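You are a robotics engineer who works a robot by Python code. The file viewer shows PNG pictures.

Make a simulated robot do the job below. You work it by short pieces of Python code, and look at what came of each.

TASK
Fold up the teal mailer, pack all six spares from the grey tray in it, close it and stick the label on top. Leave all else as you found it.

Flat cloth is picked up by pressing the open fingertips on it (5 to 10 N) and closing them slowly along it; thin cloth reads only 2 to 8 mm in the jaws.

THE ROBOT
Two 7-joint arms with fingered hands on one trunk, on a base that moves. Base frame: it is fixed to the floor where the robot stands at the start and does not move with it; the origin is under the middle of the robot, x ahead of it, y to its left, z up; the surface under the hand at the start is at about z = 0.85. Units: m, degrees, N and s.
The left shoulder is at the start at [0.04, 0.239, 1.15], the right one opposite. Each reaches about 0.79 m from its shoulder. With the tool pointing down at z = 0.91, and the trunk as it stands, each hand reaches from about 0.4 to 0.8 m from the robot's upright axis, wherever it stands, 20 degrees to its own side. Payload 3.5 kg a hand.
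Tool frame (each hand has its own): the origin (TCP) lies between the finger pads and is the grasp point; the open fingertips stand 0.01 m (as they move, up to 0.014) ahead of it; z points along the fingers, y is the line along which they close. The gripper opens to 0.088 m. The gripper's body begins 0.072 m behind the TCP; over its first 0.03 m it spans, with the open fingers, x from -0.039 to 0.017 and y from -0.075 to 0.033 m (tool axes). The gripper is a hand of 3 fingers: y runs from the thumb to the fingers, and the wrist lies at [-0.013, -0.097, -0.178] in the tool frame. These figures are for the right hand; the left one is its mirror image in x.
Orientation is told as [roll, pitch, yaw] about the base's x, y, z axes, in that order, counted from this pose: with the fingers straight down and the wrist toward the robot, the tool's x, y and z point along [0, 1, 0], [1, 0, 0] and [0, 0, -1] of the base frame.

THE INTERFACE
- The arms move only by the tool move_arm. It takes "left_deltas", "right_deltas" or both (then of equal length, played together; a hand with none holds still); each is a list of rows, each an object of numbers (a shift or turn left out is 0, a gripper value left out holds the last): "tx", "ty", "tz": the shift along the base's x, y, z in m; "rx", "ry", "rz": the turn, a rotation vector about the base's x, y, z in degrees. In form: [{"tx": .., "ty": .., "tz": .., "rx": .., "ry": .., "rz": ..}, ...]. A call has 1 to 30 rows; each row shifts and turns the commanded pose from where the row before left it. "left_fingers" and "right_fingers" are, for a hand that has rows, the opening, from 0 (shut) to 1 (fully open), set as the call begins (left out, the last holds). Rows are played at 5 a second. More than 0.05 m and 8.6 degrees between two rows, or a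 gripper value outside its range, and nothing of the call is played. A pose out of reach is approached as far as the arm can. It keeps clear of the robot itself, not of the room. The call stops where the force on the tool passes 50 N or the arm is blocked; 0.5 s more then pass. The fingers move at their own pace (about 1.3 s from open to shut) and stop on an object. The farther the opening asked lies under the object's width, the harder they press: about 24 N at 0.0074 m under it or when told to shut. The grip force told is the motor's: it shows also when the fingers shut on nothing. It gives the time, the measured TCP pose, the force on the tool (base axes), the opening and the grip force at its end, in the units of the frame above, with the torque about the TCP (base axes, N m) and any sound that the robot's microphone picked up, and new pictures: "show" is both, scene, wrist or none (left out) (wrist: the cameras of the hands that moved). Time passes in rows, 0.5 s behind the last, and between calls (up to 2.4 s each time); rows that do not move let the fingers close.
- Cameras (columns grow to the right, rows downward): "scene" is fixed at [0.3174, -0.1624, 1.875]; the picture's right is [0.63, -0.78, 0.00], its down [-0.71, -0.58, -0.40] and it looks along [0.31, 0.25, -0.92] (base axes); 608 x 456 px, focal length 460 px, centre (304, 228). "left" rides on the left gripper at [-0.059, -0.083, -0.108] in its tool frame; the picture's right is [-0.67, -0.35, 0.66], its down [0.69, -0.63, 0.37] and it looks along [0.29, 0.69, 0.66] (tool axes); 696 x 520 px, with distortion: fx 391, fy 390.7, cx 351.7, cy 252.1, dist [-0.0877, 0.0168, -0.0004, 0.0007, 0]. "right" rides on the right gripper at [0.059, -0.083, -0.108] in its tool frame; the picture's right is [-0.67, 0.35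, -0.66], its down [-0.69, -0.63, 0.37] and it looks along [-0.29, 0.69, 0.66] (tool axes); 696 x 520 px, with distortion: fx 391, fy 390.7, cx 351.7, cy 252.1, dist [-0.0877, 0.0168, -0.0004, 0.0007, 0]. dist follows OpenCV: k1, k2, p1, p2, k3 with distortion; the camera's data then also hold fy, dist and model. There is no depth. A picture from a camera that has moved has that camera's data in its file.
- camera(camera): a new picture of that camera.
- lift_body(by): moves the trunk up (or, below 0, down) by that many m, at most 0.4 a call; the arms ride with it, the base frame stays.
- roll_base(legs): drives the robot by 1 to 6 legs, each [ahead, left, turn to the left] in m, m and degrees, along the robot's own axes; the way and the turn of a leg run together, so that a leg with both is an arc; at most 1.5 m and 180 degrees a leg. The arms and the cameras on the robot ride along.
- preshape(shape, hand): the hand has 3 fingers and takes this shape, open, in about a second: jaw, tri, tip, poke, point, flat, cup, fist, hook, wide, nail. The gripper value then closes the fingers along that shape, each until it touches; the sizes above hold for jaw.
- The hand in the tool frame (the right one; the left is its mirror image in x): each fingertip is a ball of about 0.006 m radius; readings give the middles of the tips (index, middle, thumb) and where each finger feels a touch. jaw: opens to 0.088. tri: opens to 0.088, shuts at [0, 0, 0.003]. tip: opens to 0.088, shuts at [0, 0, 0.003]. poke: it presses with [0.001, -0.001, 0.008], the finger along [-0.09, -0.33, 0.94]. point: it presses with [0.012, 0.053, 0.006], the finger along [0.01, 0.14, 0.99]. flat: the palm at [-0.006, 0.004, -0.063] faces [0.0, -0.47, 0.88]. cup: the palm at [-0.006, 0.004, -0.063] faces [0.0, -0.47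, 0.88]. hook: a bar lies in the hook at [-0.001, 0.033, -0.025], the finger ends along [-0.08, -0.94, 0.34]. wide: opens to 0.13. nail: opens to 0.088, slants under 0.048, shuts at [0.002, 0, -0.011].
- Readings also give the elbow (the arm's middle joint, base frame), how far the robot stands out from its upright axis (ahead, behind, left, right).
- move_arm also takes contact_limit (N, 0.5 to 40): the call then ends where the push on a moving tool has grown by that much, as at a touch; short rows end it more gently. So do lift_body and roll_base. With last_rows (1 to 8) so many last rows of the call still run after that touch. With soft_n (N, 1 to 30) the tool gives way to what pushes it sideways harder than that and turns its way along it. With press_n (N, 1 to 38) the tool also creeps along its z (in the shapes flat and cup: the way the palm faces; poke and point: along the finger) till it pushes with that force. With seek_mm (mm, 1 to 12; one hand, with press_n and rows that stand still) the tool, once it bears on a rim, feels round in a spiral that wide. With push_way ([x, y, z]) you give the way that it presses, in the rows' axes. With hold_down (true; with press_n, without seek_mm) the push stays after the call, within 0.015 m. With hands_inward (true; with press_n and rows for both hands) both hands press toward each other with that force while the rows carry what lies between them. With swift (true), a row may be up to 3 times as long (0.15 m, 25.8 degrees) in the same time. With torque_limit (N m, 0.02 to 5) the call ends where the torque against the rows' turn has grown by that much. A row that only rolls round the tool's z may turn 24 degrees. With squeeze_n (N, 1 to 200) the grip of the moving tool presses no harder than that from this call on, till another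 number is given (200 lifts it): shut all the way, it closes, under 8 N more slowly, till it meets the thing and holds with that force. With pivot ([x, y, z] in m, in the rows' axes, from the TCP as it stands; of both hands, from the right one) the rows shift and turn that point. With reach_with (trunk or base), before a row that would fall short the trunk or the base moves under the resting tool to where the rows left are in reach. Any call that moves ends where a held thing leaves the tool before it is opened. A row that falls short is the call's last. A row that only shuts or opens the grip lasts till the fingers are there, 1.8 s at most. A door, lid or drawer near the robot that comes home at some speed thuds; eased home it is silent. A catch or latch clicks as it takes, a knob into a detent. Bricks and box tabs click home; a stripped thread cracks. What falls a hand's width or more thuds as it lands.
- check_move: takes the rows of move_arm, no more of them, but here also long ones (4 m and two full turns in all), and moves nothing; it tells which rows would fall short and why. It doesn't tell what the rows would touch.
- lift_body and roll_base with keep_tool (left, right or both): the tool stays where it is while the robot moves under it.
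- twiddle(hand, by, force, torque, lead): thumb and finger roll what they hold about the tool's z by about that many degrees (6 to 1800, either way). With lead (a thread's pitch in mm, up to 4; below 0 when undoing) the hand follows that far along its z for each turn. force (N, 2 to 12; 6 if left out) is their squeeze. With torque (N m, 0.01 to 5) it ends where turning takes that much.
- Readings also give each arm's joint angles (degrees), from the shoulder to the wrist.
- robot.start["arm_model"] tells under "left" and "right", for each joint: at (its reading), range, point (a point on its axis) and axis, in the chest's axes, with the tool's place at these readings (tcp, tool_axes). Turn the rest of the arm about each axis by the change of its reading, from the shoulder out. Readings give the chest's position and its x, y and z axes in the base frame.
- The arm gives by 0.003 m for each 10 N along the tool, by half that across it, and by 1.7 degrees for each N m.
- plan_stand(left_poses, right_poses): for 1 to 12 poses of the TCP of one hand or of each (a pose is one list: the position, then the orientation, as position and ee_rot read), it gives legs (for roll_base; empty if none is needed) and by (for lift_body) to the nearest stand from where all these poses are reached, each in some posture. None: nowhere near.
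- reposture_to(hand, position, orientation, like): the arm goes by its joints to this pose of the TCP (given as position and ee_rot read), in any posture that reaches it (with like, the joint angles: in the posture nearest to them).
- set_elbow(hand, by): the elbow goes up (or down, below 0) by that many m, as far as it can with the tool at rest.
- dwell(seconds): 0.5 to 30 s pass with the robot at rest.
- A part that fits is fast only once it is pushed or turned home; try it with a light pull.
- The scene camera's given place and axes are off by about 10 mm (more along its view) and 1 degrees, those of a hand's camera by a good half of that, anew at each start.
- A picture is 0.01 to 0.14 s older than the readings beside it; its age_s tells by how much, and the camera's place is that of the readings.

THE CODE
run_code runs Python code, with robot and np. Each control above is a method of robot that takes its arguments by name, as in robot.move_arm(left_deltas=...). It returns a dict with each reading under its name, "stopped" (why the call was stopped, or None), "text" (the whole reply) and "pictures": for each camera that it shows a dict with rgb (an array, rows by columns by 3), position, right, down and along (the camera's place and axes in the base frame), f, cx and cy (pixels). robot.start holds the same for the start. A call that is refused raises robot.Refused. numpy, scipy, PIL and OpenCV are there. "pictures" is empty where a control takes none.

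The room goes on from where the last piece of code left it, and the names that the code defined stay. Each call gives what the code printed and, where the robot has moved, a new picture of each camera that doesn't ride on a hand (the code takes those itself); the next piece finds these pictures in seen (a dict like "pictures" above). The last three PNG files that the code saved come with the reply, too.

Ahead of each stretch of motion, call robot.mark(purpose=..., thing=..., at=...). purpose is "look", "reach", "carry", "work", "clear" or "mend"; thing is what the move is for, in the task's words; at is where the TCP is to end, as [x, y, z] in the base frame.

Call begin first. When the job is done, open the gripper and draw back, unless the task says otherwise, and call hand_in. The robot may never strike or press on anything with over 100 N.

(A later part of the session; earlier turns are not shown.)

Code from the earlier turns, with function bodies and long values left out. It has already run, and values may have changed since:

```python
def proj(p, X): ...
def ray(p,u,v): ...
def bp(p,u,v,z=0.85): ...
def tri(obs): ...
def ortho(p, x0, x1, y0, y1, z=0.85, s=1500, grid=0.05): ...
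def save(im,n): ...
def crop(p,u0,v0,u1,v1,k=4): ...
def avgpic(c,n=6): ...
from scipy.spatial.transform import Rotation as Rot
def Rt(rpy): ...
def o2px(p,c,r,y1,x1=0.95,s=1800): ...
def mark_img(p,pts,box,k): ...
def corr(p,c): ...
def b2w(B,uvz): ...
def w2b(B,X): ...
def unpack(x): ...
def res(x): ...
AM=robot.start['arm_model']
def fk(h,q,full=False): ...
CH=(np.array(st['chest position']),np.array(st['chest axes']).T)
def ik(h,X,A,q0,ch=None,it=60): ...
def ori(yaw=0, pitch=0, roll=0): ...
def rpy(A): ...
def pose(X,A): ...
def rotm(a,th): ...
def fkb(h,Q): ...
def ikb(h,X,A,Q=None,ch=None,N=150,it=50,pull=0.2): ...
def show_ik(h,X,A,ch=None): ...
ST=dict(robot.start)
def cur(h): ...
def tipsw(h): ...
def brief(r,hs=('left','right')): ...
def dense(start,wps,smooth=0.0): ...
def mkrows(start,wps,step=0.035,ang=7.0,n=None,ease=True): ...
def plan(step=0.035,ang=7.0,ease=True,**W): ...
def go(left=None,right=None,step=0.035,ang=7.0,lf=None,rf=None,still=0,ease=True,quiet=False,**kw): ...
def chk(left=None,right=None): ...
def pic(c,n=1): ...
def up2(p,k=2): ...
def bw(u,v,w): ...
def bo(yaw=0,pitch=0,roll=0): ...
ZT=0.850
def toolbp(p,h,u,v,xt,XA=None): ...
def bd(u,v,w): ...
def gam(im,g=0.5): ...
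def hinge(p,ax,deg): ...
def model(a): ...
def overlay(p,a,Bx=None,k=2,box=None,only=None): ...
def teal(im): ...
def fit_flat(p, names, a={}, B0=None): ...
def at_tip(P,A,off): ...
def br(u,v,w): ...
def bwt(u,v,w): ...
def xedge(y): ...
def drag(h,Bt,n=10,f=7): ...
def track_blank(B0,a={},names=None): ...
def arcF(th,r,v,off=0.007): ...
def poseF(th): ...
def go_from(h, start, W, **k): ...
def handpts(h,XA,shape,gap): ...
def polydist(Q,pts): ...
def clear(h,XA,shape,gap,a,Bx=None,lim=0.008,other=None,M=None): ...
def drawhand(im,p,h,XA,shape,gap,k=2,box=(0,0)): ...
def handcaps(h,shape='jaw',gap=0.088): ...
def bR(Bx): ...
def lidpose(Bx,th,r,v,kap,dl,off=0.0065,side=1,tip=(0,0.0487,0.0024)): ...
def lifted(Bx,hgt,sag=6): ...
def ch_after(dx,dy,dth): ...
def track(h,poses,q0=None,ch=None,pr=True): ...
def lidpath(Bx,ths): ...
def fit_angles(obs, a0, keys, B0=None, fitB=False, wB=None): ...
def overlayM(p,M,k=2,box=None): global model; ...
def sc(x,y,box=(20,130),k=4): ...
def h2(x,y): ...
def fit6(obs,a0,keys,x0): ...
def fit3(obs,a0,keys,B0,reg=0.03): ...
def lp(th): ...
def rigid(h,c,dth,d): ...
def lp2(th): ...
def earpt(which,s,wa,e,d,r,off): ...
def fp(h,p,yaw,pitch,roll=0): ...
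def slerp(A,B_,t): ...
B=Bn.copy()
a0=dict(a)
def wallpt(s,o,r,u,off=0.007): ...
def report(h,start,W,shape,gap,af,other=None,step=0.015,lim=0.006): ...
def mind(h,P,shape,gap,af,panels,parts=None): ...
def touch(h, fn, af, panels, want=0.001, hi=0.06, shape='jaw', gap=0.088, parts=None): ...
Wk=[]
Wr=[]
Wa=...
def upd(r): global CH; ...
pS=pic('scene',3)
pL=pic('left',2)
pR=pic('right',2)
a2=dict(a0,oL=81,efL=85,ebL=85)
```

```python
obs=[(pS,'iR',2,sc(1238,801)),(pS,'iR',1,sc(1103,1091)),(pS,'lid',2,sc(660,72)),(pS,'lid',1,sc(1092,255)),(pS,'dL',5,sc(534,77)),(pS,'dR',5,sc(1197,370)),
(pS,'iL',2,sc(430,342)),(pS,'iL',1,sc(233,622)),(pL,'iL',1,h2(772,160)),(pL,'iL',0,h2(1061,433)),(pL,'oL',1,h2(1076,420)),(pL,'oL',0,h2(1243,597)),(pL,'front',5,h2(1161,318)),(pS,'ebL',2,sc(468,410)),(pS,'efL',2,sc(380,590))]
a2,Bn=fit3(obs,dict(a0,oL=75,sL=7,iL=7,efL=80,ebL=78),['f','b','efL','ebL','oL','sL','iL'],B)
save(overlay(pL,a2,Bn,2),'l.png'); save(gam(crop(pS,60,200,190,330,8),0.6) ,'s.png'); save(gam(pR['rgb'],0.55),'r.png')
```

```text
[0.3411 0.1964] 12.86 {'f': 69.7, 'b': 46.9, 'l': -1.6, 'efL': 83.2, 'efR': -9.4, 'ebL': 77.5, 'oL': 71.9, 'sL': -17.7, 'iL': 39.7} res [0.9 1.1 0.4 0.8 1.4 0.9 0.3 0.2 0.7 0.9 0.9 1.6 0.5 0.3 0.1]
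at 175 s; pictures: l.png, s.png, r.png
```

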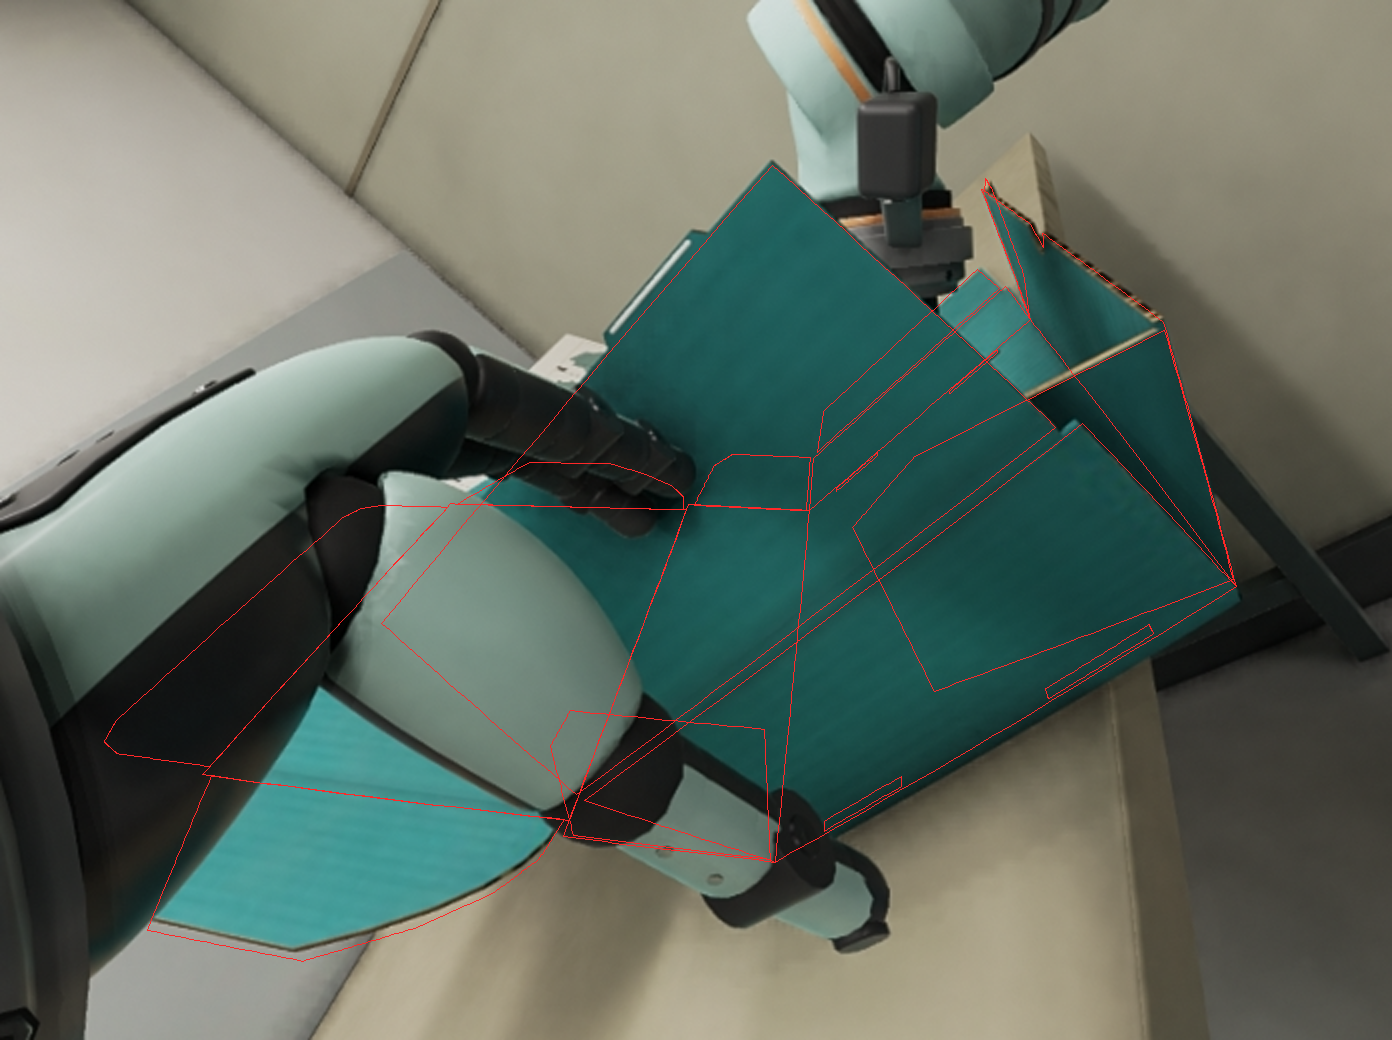

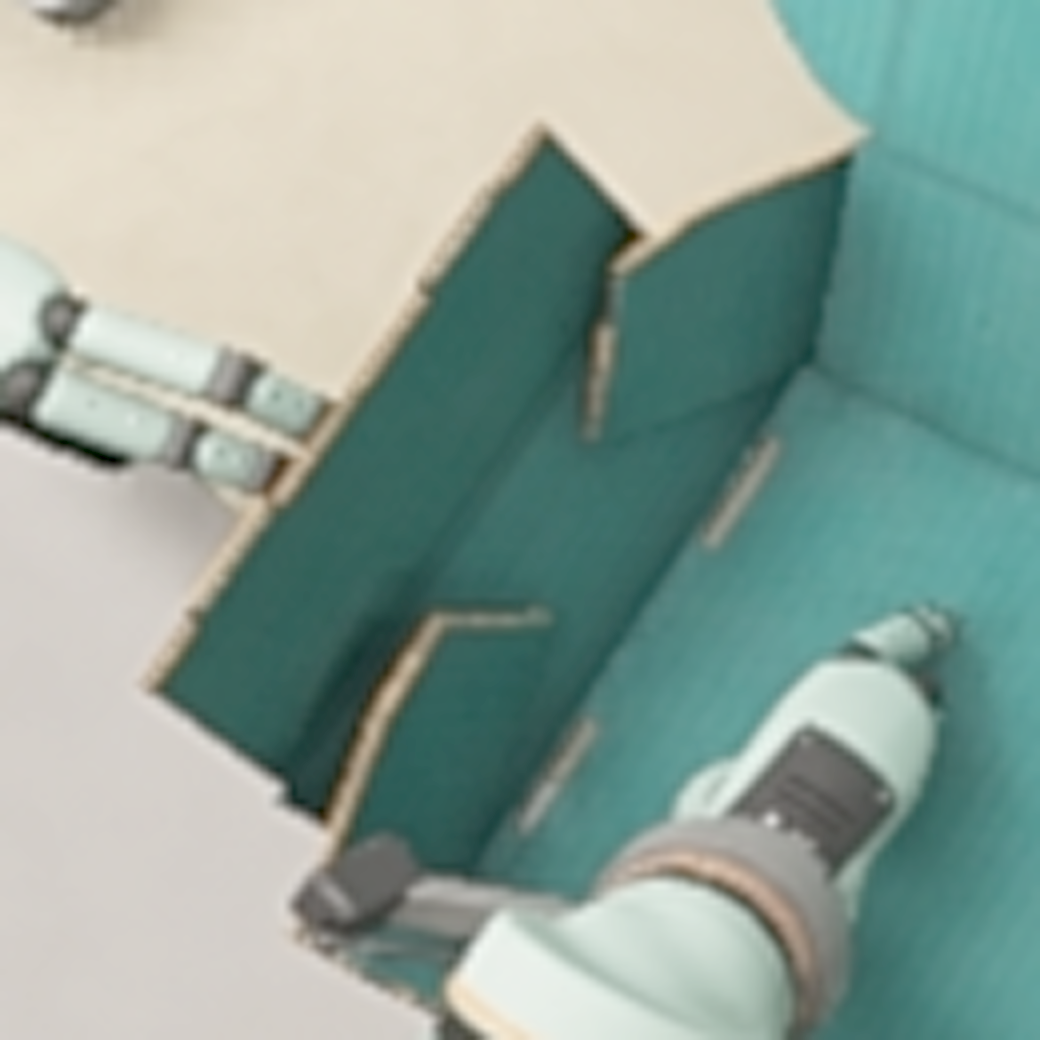

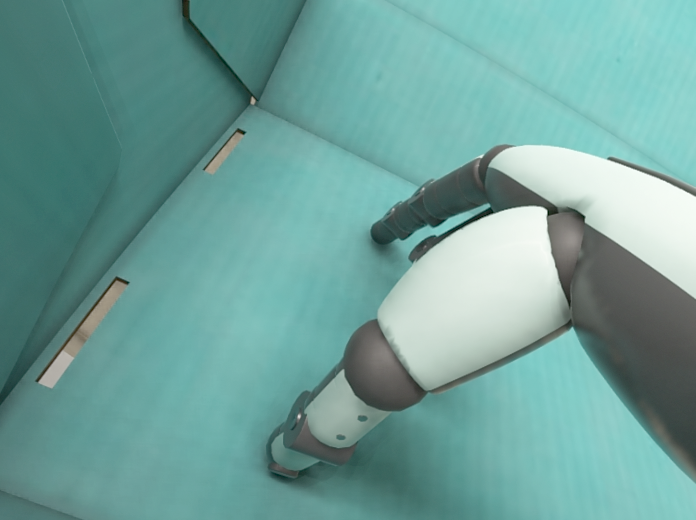

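```python
B=Bn.copy()
def keyposes(start,keys,n):
    ts=[0]+[k[0] for k in keys]; Ps=[start]+[k[1] for k in keys]; out=[]
    for i in range(1,n+1):
        j=min(max(np.searchsorted(ts,i-1e-9),1),len(ts)-1); f=min(1,(i-ts[j-1])/(ts[j]-ts[j-1]))
        out.append((np.array(Ps[j-1][0])+(np.array(Ps[j][0])-Ps[j-1][0])*f,slerp(Ps[j-1][1],Ps[j][1],f)))
    return out
def torows(start,ps):
    rows=[];prev=start
    for p in ps:
        rows.append(dict(zip(['tx','ty','tz','rx','ry','rz'],map(float,np.r_[p[0]-prev[0],np.degrees(Rot.from_matrix(p[1]@prev[1].T).as_rotvec())])))); prev=p
    return rows
def play(left=None,right=None,sl=None,sr=None,lf=None,rf=None,dry=False,**kw):
    # left/right: lists of poses, one a row
    S={'left':sl or cur('left'),'right':sr or cur('right')}; W={h:w for h,w in(('left',left),('right',right)) if w is not None}
    n=max(len(w) for w in W.values()); R={h:torows(S[h],list(w)+[w[-1]]*(n-len(w))) for h,w in W.items()}
    for h in R:
        print(h,'rows',n,'max step',round(max(np.linalg.norm([x['tx'],x['ty'],x['tz']]) for x in R[h]),3),round(max(np.linalg.norm([x['rx'],x['ry'],x['rz']]) for x in R[h]),1))
    if dry:
        print(robot.check_move(**{h+'_deltas':R[h][:30] for h in R})['text'][:600]); return
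    k=int(np.ceil(n/30)); m=int(np.ceil(n/k))
    for i in range(0,n,m):
        a_={h+'_deltas':R[h][i:i+m] for h in R}
        if lf is not None and 'left' in R: a_['left_fingers']=lf
        if rf is not None and 'right' in R: a_['right_fingers']=rf
        r=upd(robot.move_arm(**a_,**kw))
        if r['stopped']: break
    brief(r,list(W))
    for h in W: print('   miss',h,((cur(h)[0]-W[h][-1][0])*1000).round(1),round(np.degrees(Rot.from_matrix(cur(h)[1]@W[h][-1][1].T).magnitude()),1))
    return r
def rep2(h,ps,shape,gap,af,others=None,lim=0.008):
    worst={}
    for i,P in enumerate(ps):
        o=None if others is None else (others[0],others[1][min(i,len(others[1])-1)],others[2],others[3])
        for k,v in clear(h,P,shape,gap,af,lim=lim,other=o).items():
            if k not in worst or v<worst[k][0]: worst[k]=(v,i)
    print('  ',h,worst)
def tp(p,yaw,pitch=0,roll=0): return (bw(*p),bo(yaw,pitch,roll))
arest=dict(a2,oL=39,sL=6,iL=6,efL=65,ebL=74)
print(w2b(B,tipsw('left'))-[0,0,ZT], w2b(B,tipsw('right'))-[0,0,ZT])
KL=[(2,fp('left',(-0.015,0.2,0.15),-80,-27)),(4,fp('left',(-0.012,0.232,0.162),-80,-20)),(6,fp('left',(-0.01,0.225,0.178),-80,-10)),(9,fp('left',(-0.005,0.13,0.172),-81,-3)),(12,tp((0,0.085,0.135),-82,0)),(16,tp((0,0.025,0.05),-82,0)),(18,tp((0,0.02,0.02),-82,0))]
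PL_=keyposes(cur('left'),KL,18)
X,A=cur('right'); THT=np.array([0.0,-0.0495,0.001])
KR=[(5,(X,A)),(7,(X+[0,-0.004,0.02],A)),(13,at_tip(bw(-0.068,-0.095,0.027),A,THT)),(16,at_tip(bw(-0.085,-0.105,0.027),A,THT))]
PR_=keyposes(cur('right'),KR,18)
rep2('left',PL_[3:],'jaw',0.088,arest,('right',PR_[3:],'nail',0.088),lim=0.012); rep2('right',PR_[6:],'nail',0.088,arest,lim=0.012)
q=track('left',[k[1] for k in KL]); q=track('right',[k[1] for k in KR])
play(left=PL_,right=PR_,dry=True)
```

```text
[[-0.02202094  0.17050761  0.13990762]
 [-0.00756233  0.1714556   0.14000734]
 [-0.03094229  0.25499764  0.09131612]] [[ 0.0370811   0.0544511   0.00799863]
 [-0.01922954  0.04177901  0.04392411]
 [-0.06010602  0.0673677   0.00704224]]
   left {'mtip/base': (10, 14), 'itip/base': (11, 14), 'ttip/base': (10, 14), 'mtip/table': (11, 14), 'ttip/table': (12, 14)}
   right {'ttip/front': (7, 9)}
   [0.263 0.429 0.98 ] [  8  36  24 130 118 -98  -1] err 0.0 mar 14 elb [-0.    0.65  0.91] d 0.316
   [0.258 0.463 0.997] [   8   47   27  129  125 -100    4] err 0.0 mar 15 elb [0.01 0.69 0.95] d 0.321
   [0.26  0.458 1.022] [  14   60   20  129  126 -100   14] err 0.0 mar 15 elb [0.04 0.72 1.01] d 0.324
   [0.287 0.367 1.022] [ 41  62 -10 126 115 -97  28] err 0.0 mar 15 elb [0.13 0.69 1.05] d 0.345
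   [0.322 0.279 0.985] [ 54  48 -28 115 102 -97  32] err 0.0 mar 21 elb [0.19 0.61 1.04] d 0.396
   [0.336 0.221 0.9  ] [ 51  35 -35 105  85 -90  24] err 0.0 mar 32 elb [0.18 0.55 0.98] d 0.432
   [0.337 0.216 0.87 ] [ 48  33 -36 102  81 -87  21] err 0.0 mar 42 elb [0.17 0.55 0.97] d 0.441
   [0.315 0.253 0.858] [ 61  23 -61 101  53 -82 100] err 0.0 mar 43 elb [ 0.1  -0.08  0.99] d 0.44
   [0.315 0.249 0.878] [ 62  24 -59 103  56 -85 101] err 0.0 mar 41 elb [ 0.11 -0.09  1.  ] d 0.434
   [0.345 0.092 0.878] [ 56  46 -52 105  67 -68  78] err 0.0 mar 38 elb [ 0.06 -0.19  1.02] d 0.432
   [0.331 0.078 0.878] [ 54  49 -51 108  67 -68  78] err 0.0 mar 36 elb [ 0.04 -0.21  1.03] d 0.419
left rows 18 max step 0.034 5.0
right rows 18 max step 0.027 0.0
every row is in reach
left fingertips at the last pose, as now bent (base frame): [[0.349, 0.169, 0.867], [0.362, 0.173, 0.866], [0.318, 0.263, 0.869]]
right fingertips at the last pose, as now bent (base frame): [[0.376, 0.085, 0.87], [0.329, 0.06, 0.907], [0.282, 0.075, 0.871]]
at 177 s; pictures: scene
```

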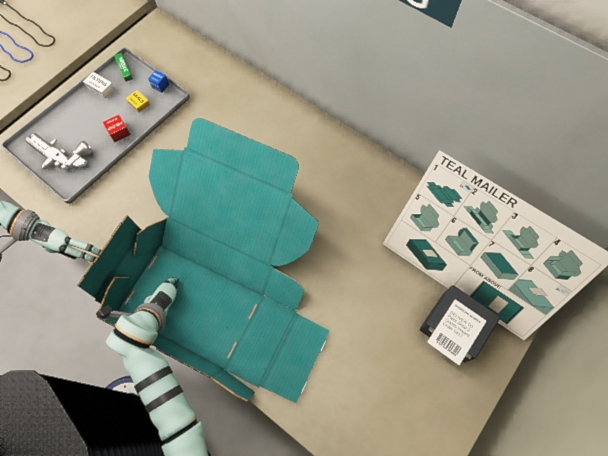

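```python
def wristp(h,P): return P[0]+P[1]@np.array([0.013*(1 if h=='left' else -1),-0.097,-0.178])
def armrep(h,poses,af,q0=None,ch=None,Bx=None,pr=True):
    q=np.array([q0 if q0 is not None else ST[h+'_joint angles']],float); prev=cur(h) if q0 is None else None; M={k:b2w(B if Bx is None else Bx,v) for k,v in model(af).items() if not k.startswith('slot')}
    for P in poses:
        for Xs,As in ([P] if prev is None else mkrows(prev,[P],0.04,15,ease=False)[1]):
            q2,e,m,el=ikb(h,Xs,As,q,ch=ch,it=14 if prev else 30,pull=0.08)
            if e[0]<0.1: q=q2
        prev=P; w=wristp(h,P); pts=w+np.linspace(0,1,25)[:,None]*(el[0]-w)
        ds={n:polydist(Q,pts).min()-0.045 for n,Q in M.items()}; n=min(ds,key=ds.get)
        dt=np.where(pts[:,0]>xedge(pts[:,1]),pts[:,2]-ZT,np.hypot(xedge(pts[:,1])-pts[:,0],np.maximum(0,pts[:,2]-ZT))).min()-0.045
        if pr: print('  ',np.round(P[0],3),q[0].round().astype(int),'err',round(e[0],3),'mar',round(m[0]),'elb',el[0].round(2),n,round(ds[n]*1000),'table',round(dt*1000))
    return q[0]
for yaw,roll in ((-82,0),(-82,-15),(-50,0),(-50,-15),(-20,0),(-20,-15),(0,-10)):
    print(yaw,roll); armrep('left',[tp((0,0.085,0.135),yaw,0,roll),tp((0,0.02,0.01),yaw,0,roll)],arest)
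print(ST['left_elbow'],ST['right_elbow'])
```

```text
-82 0
   [0.322 0.279 0.985] [  50   40  -20  115  103 -109   34] err 0.0 mar 29 elb [0.19 0.58 1.  ] iL 66 table 122
   [0.337 0.216 0.86 ] [ 43  25 -28 101  78 -95  17] err 0.0 mar 43 elb [0.15 0.52 0.93] iL -39 table 84
-82 -15
   [0.322 0.279 0.985] [  51   41  -19  105  115 -107   33] err 0.0 mar 39 elb [0.19 0.58 1.01] iL 68 table 126
   [0.337 0.216 0.86 ] [ 45  25 -25  91  94 -96  16] err 0.0 mar 48 elb [0.16 0.52 0.94] iL -37 table 80
-50 0
   [0.322 0.279 0.985] [  52   40  -26  123   88 -119   75] err 0.0 mar 21 elb [0.19 0.58 1.  ] iL 62 table 122
   [0.337 0.216 0.86 ] [ 44  28 -37 109  59 -99  60] err 0.0 mar 35 elb [0.16 0.53 0.94] iL -35 table 90
-50 -15
   [0.322 0.279 0.985] [  46   40  -18  120   93 -109   69] err 0.0 mar 24 elb [0.17 0.59 0.99] iL 63 table 115
   [0.337 0.216 0.86 ] [ 38  25 -27 106  67 -92  52] err 0.0 mar 38 elb [0.13 0.53 0.92] iL -41 table 83
-20 0
   [0.322 0.279 0.985] [  60   40  -37  124   93 -143  124] err 0.0 mar 20 elb [0.21 0.56 1.03] iL 63 table 140
   [0.337 0.216 0.86 ] [  54   30  -52  108   60 -116  110] err 0.0 mar 36 elb [0.19 0.52 0.98] iL -21 table 99
-20 -15
   [0.322 0.279 0.985] [  47   35  -23  127   83 -130  111] err 0.0 mar 17 elb [0.17 0.57 0.97] iL 43 table 105
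   [0.337 0.216 0.86 ] [  40   26  -37  112   50 -103   96] err 0.0 mar 32 elb [0.14 0.53 0.92] iL -28 table 91
0 -10
   [0.322 0.279 0.985] [  60   40  -39  126   98 -152  155] err 0.0 mar 12 elb [0.21 0.56 1.03] iL 62 table 142
   [0.337 0.216 0.86 ] [  53   29  -53  109   60 -124  136] err 0.0 mar 35 elb [0.19 0.51 0.97] iL -27 table 96
[0.0028, 0.6152, 0.8806] [0.1055, -0.0834, 0.9913]
at 177 s; pictures: none, as the robot has not moved
```

```python
def selfmotion(h,P,af,ch=None,Bx=None):
    Q,e,m,el=ikb(h,P[0],P[1],ch=ch,N=400,pull=0.0); ok=(e<0.002)&(Q[:,5]<0)&(Q[:,4]>0)&(np.abs(Q[:,2])<110)&(Q[:,0]>-40)
    idx=sorted(np.where(ok)[0],key=lambda i:el[i,2]); M={k:b2w(B if Bx is None else Bx,v) for k,v in model(af).items() if not k.startswith('slot')}
    w=wristp(h,P); last=-1
    for i in idx:
        if el[i,2]-last<0.035: continue
        last=el[i,2]; pts=w+np.linspace(0,1,25)[:,None]*(el[i]-w); ds={n:polydist(Qq,pts).min()-0.045 for n,Qq in M.items()}; n=min(ds,key=ds.get)
        print('   ',Q[i].round().astype(int),round(m[i]),el[i].round(2),n,round(ds[n]*1000))
for yaw in (-82,-60):
    print(yaw); selfmotion('left',tp((0,0.02,0.01),yaw),arest)
print(np.array(AM['left']['range']).tolist())
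```

```text
-82
    [  36   -3   -2  101   67 -121    6] 20 [0.09 0.41 0.89] efL -3
    [ 42  24 -26 101  78 -97  17] 43 [0.15 0.52 0.93] iL -41
    [ 48  34 -37 101  80 -84  20] 43 [0.17 0.55 0.97] iL -17
    [ 54  40 -47 102  81 -74  21] 42 [0.19 0.57 1.  ] iL 3
    [ 63  47 -60 102  82 -62  23] 42 [0.21 0.58 1.05] iL 27
    [ 71  50 -72 102  83 -53  25] 42 [0.22 0.58 1.09] iL 44
    [ 82  52 -87 102  82 -41  27] 42 [0.23 0.57 1.13] iL 65
    [ 92  51 -99 102  82 -31  29] 42 [0.24 0.56 1.17] ebL 75
-60
    [  32   -6   -6  107   49 -115   22] 17 [0.06 0.4  0.88] efL 6
    [  40   22  -28  107   62 -100   42] 37 [0.14 0.51 0.92] iL -37
    [ 46  31 -38 107  64 -91  49] 37 [0.16 0.54 0.95] iL -27
    [ 52  38 -47 108  65 -83  53] 36 [0.19 0.56 0.99] iL -5
    [ 59  44 -58 108  66 -75  58] 36 [0.2  0.57 1.03] iL 17
    [ 72  49 -75 108  64 -63  65] 36 [0.23 0.57 1.09] iL 47
    [ 89  50 -95 109  60 -49  75] 35 [0.24 0.55 1.16] efL 68
    [  98   49 -107  108   56  -41   83] 36 [0.25 0.53 1.19] efL 68
[[-66.0, 170.0], [-23.0, 147.0], [-147.0, 147.0], [2.0, 144.0], [-164.0, 164.0], [-164.0, 164.0], [-172.0, 172.0]]
at 177 s; pictures: none, as the robot has not moved
```

```python
KL=[(2,fp('left',(-0.015,0.2,0.15),-80,-27)),(4,fp('left',(-0.012,0.232,0.162),-80,-20)),(6,fp('left',(-0.01,0.225,0.178),-80,-10)),(9,fp('left',(-0.005,0.13,0.172),-81,-3)),(12,tp((0,0.09,0.14),-82,0)),(14,tp((0,0.06,0.115),-82,0))]
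PL_=keyposes(cur('left'),KL,14)
X,A=cur('right')
KR=[(5,(X,A)),(7,(X+[0,-0.004,0.024],A)),(12,at_tip(bw(-0.07,-0.092,0.033),A,THT)),(14,at_tip(bw(-0.078,-0.105,0.033),A,THT))]
PR_=keyposes(cur('right'),KR,14)
rep2('left',PL_[3:],'jaw',0.088,arest,('right',PR_[3:],'nail',0.088),lim=0.012); rep2('right',PR_[6:],'nail',0.088,arest,lim=0.012)
robot.mark(purpose='reach',thing='floor of the teal mailer',at=[float(x) for x in PL_[-1][0]])
r=play(left=PL_,right=PR_)
print(ST['left_elbow'])
pS=pic('scene',3); pL=pic('left',2); pR=pic('right',2)
save(overlay(pS,arest,B,4,(20,130,340,456)),'s.png'); save(overlay(pL,arest,B,2),'l.png'); save(overlay(pR,arest,B,2),'r.png')
```

```text
left {}
   right {}
left rows 14 max step 0.032 5.0
right rows 14 max step 0.032 0.0
t 181.3 stopped: None
  left [0.3274, 0.256, 0.9641] [-0.1, 0.2, -68.9] F [-0.6, 0.3, 0.2] gap 0.0798 grip 0.1 q [52, 38, -25, 112, 97, -105, 33]
  right [0.3381, 0.0809, 0.8784] [20.0, -0.9, 3.5] F [0.2, -0.2, -0.5] gap 0.0868 grip 0.0 q [55, 49, -52, 108, 65, -67, 78]
  | left joints allow a turn about the tool's z of: [90.0, -90.0]
  | right joints allow a turn about the tool's z of: [70.0, -280.0]
   miss left [-0.3  1.1 -0.9] 0.3
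   miss right [ 0.3  1.3 -5.4] 1.1
[0.1879, 0.5695, 0.9973]
at 182 s; pictures: scene, s.png, l.png, r.png
```

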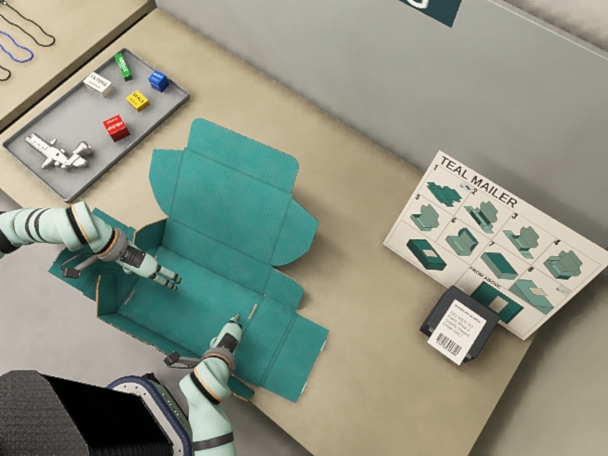

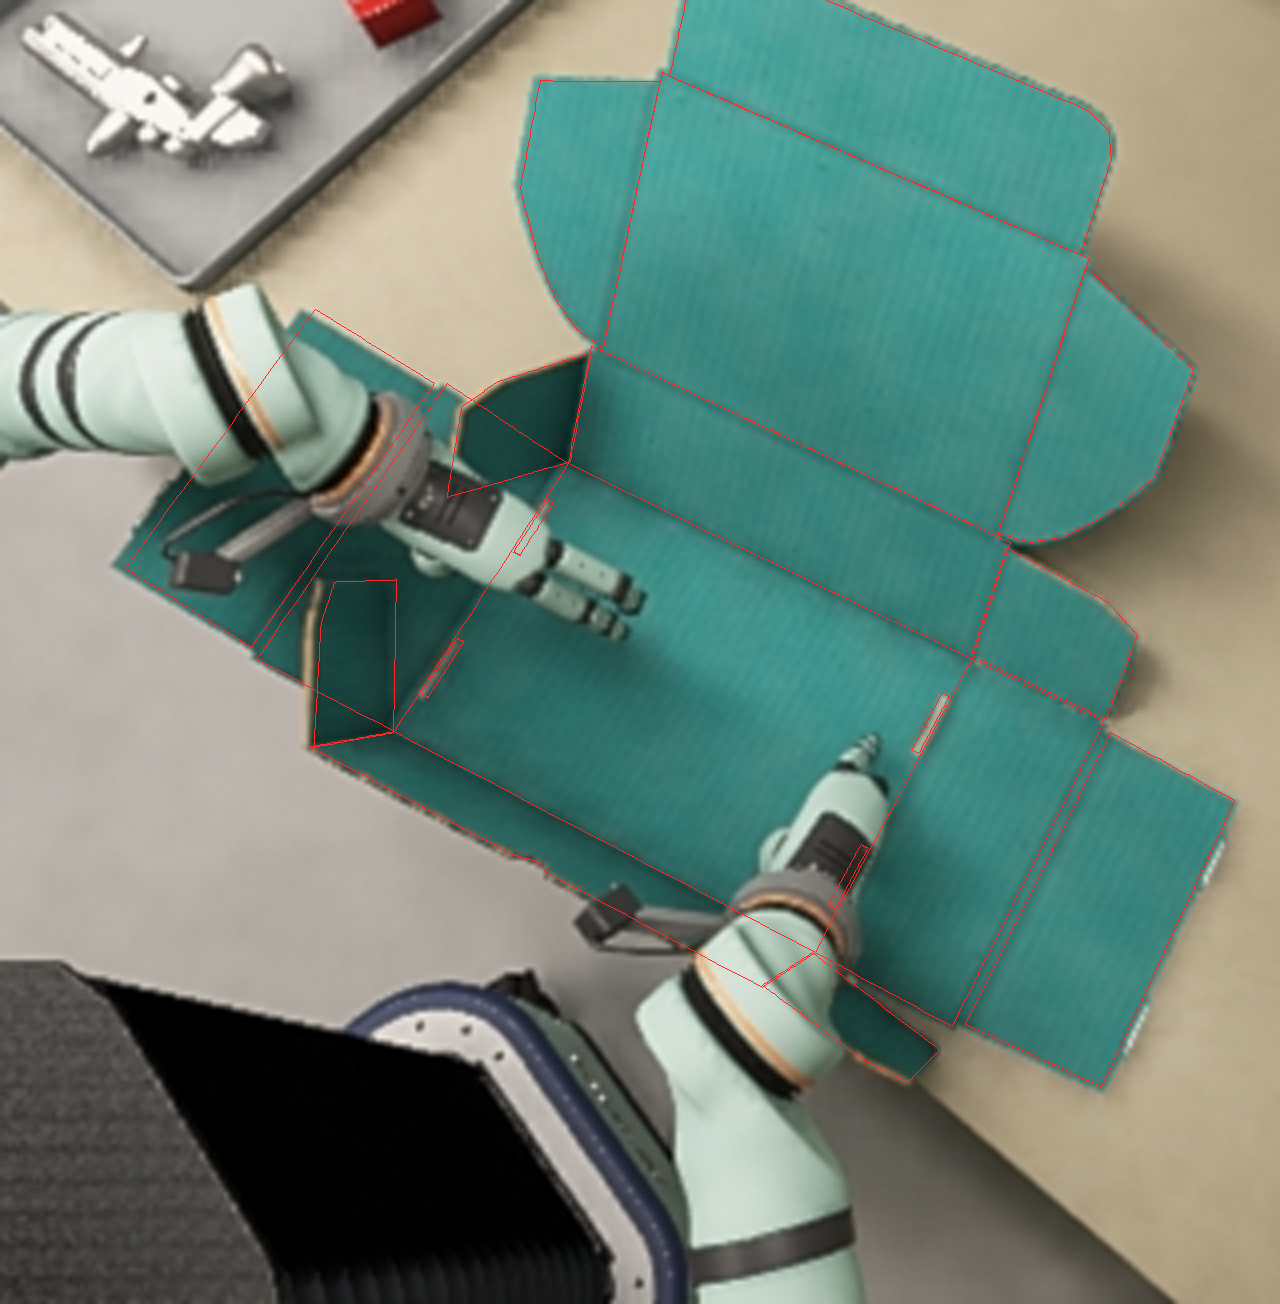

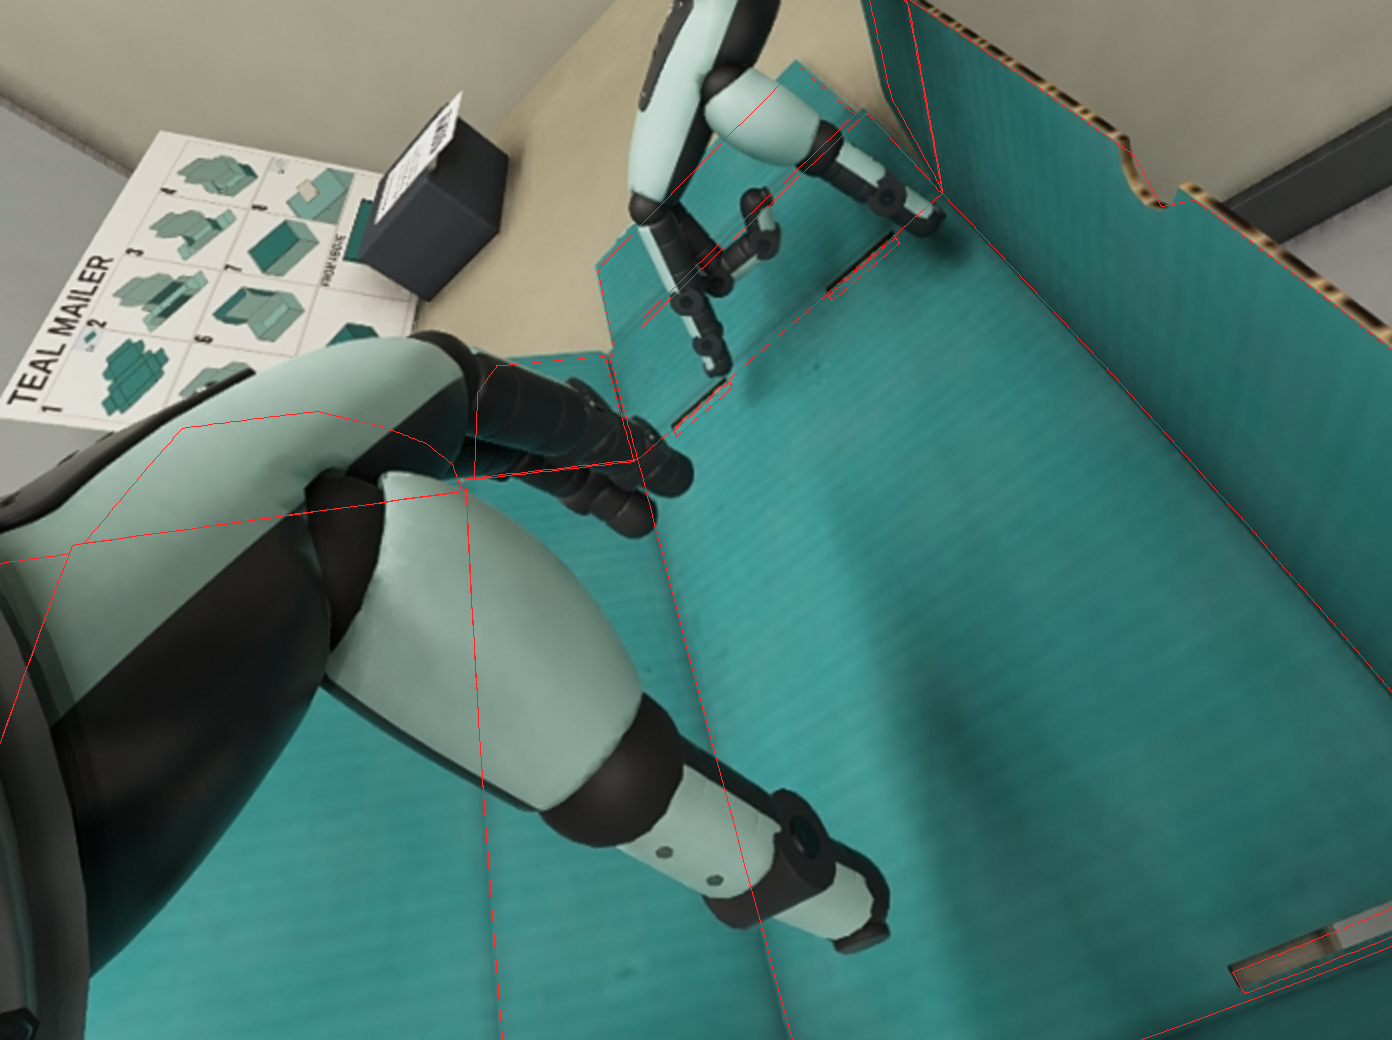

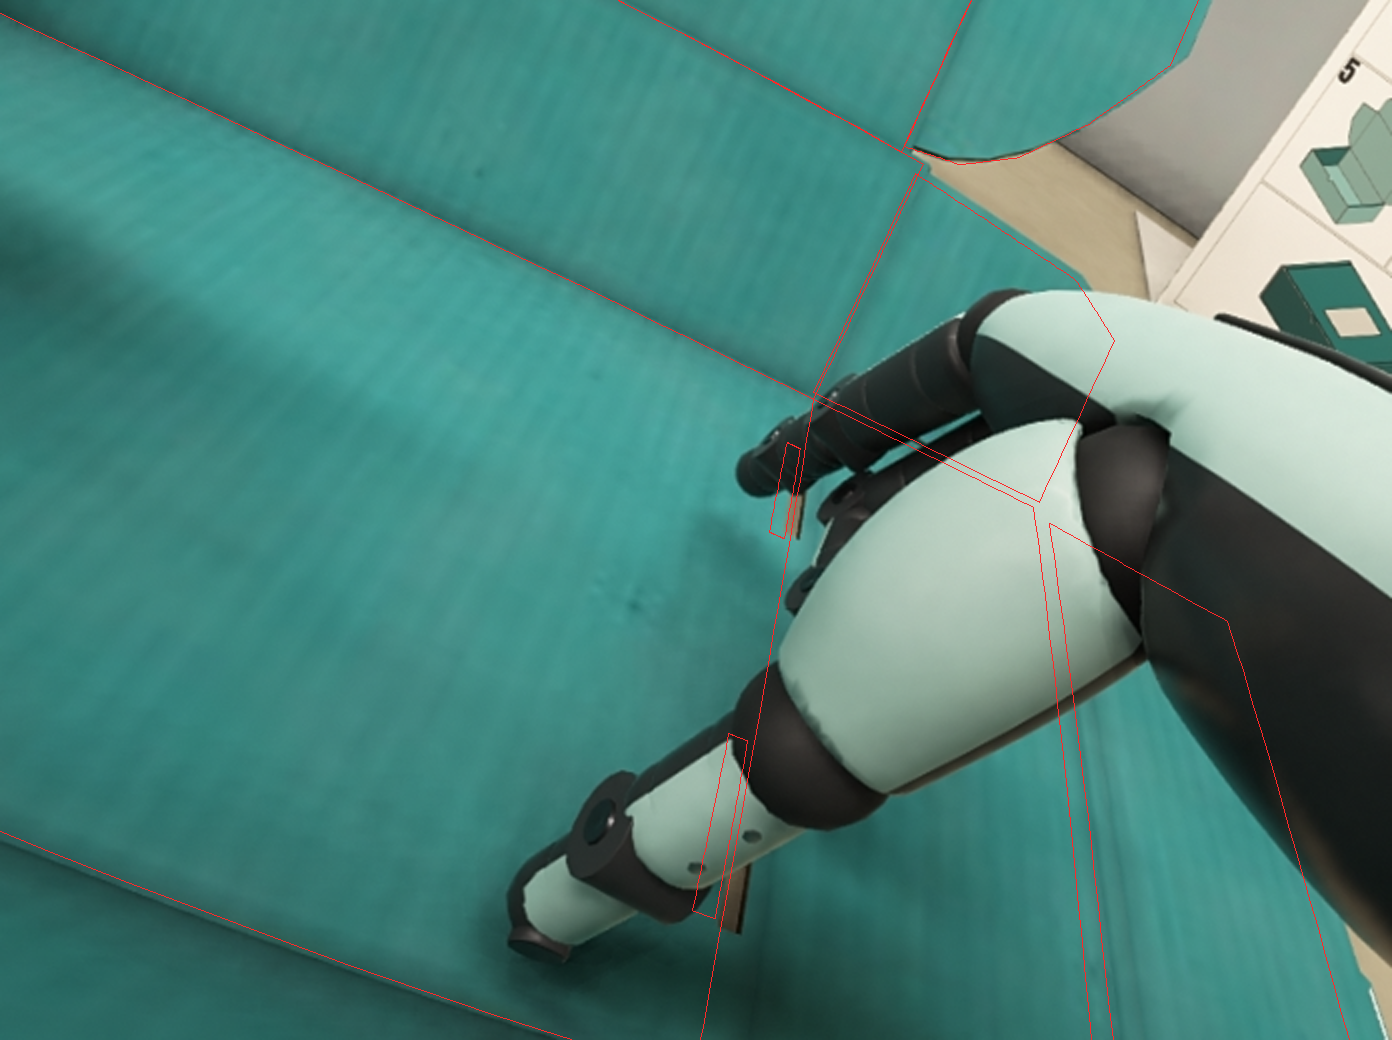

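```python
PLd=pL; PSd=pS; PRd=pR
arest=dict(arest,oL=39,sL=3,iL=3,efL=60,ebL=73)
Pf=tp((0,0.02,0.008),-82,0)
robot.mark(purpose='reach',thing='floor of the teal mailer',at=[float(x) for x in Pf[0]])
r=upd(robot.set_elbow(hand='left',by=0.13)); brief(r,['left']); print(ST['left_elbow'])
PL_=keyposes(cur('left'),[(1,tp((0,0.052,0.10),-82,0)),(4,tp((0,0.023,0.04),-82,0)),(6,tp((0,0.02,0.016),-82,0)),(8,Pf)],8)
X,A=cur('right'); PR_=keyposes((X,A),[(4,(X,A)),(8,at_tip(bw(-0.089,-0.105,0.026),A,THT))],8)
rep2('right',PR_,'nail',0.088,arest,('left',PL_,'jaw',0.088),lim=0.012)
r=play(left=PL_,right=PR_); print(ST['left_elbow'])
```

```text
t 182.8 stopped: None
  left [0.3269, 0.2533, 0.9661] [0.0, 0.2, -69.0] F [0.3, -0.6, 0.1] gap 0.0798 grip 0.1 q [74, 60, -59, 113, 98, -67, 28]
[0.2094, 0.6225, 1.1295]
   right {'ttip/front': (3, 7)}
left rows 8 max step 0.022 0.2
right rows 8 max step 0.003 0.0
t 185.0 stopped: None
  left [0.3377, 0.2177, 0.8606] [-0.1, -1.0, -68.9] F [-0.9, 1.8, 10.3] gap 0.0788 grip 0.1 q [65, 48, -64, 103, 82, -58, 25]
  right [0.326, 0.0774, 0.8789] [20.0, -1.0, 3.4] F [0.7, -0.6, 0.9] gap 0.0868 grip 0.0 q [54, 51, -51, 111, 65, -67, 80]
  | left_touch: [-, [0.0076, 0.0521, 0.0082], [0.0001, -0.05, 0.0063]]
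  | left joints allow a turn about the tool's z of: [250.0, -100.0]
  | right joints allow a turn about the tool's z of: [70.0, -280.0]
   miss left [1.1 1.8 2.6] 1.0
   miss right [-1.1  0.4  1.2] 0.1
[0.2142, 0.5846, 1.0571]
at 185 s; pictures: scene
```

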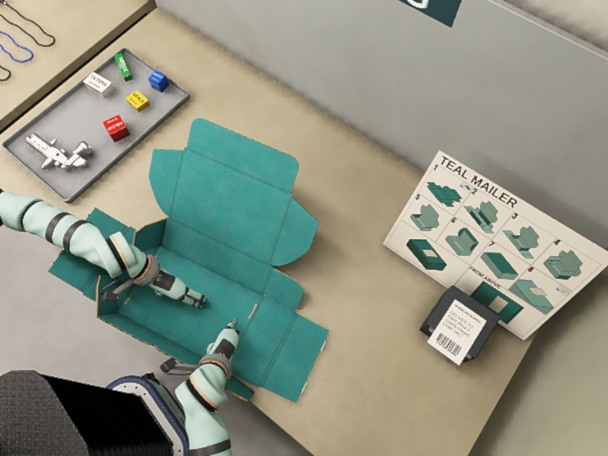

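```python
c=Pf[0].copy(); X,A=cur('right'); T0=X+A@THT
PL_=[];PR_=[]
for i,s_ in enumerate([0.04,0.15,0.3,0.46,0.62,0.78,0.92,1.0]):
    Rz=Rot.from_euler('z',-21*s_,degrees=True).as_matrix(); Rz2=Rot.from_euler('z',-23*s_,degrees=True).as_matrix()
    PL_.append((c+[0,0,0.0012],Rz@Pf[1])); T=c+Rz2@(T0-c); PR_.append(at_tip(T,Rot.from_euler('z',-6*s_,degrees=True).as_matrix()@A,THT))
PL_.append((c+[0,0,-0.001],PL_[-1][1])); PR_.append(PR_[-1])
Lcmd=PL_[-1]
robot.mark(purpose='work',thing='teal mailer',at=[float(x) for x in PR_[-1][0]])
r=play(left=PL_,right=PR_,sl=Pf); print(ST['left_elbow'])
pS=pic('scene',3); pL=pic('left',2); pR=pic('right',2)
Rz=Rot.from_euler('z',-21,degrees=True).as_matrix(); Bg=np.r_[(c+Rz@(np.r_[B[:2],c[2]]-c))[:2],B[2]-np.radians(21)]; print(Bg)
save(overlay(pS,arest,Bg,4,(20,130,340,456)),'s.png'); save(overlay(pL,arest,Bg,2),'l.png'); save(overlay(pR,arest,Bg,2),'r.png')
```

```text
left rows 9 max step 0.002 3.4
right rows 9 max step 0.009 1.0
t 187.3 stopped: None
  left [0.3382, 0.2163, 0.8606] [0.2, -1.1, -89.9] F [2.2, 2.2, 11.7] gap 0.0803 grip 0.2 q [66, 46, -62, 94, 104, -62, -10]
  right [0.2751, 0.107, 0.8786] [19.8, -0.7, -2.3] F [2.0, -0.8, 1.6] gap 0.0845 grip 0.1 q [51, 49, -53, 124, 57, -81, 101]
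  | left_touch: [-, [0.0085, 0.052, 0.009], [0.0004, -0.0506, 0.0068]]
  | right_touch: [-, -, [-0.0051, -0.0597, 0.0024]]
  | left joints allow a turn about the tool's z of: [230.0, -120.0]
  | right joints allow a turn about the tool's z of: [50.0, -40.0]
   miss left [1.6 0.4 3.6] 1.1
   miss right [-0.5  0.1 -0.3] 0.5
[0.2211, 0.5695, 1.0598]
[ 0.3338061   0.19614858 -0.14205456]
at 188 s; pictures: scene, s.png, l.png, r.png
```

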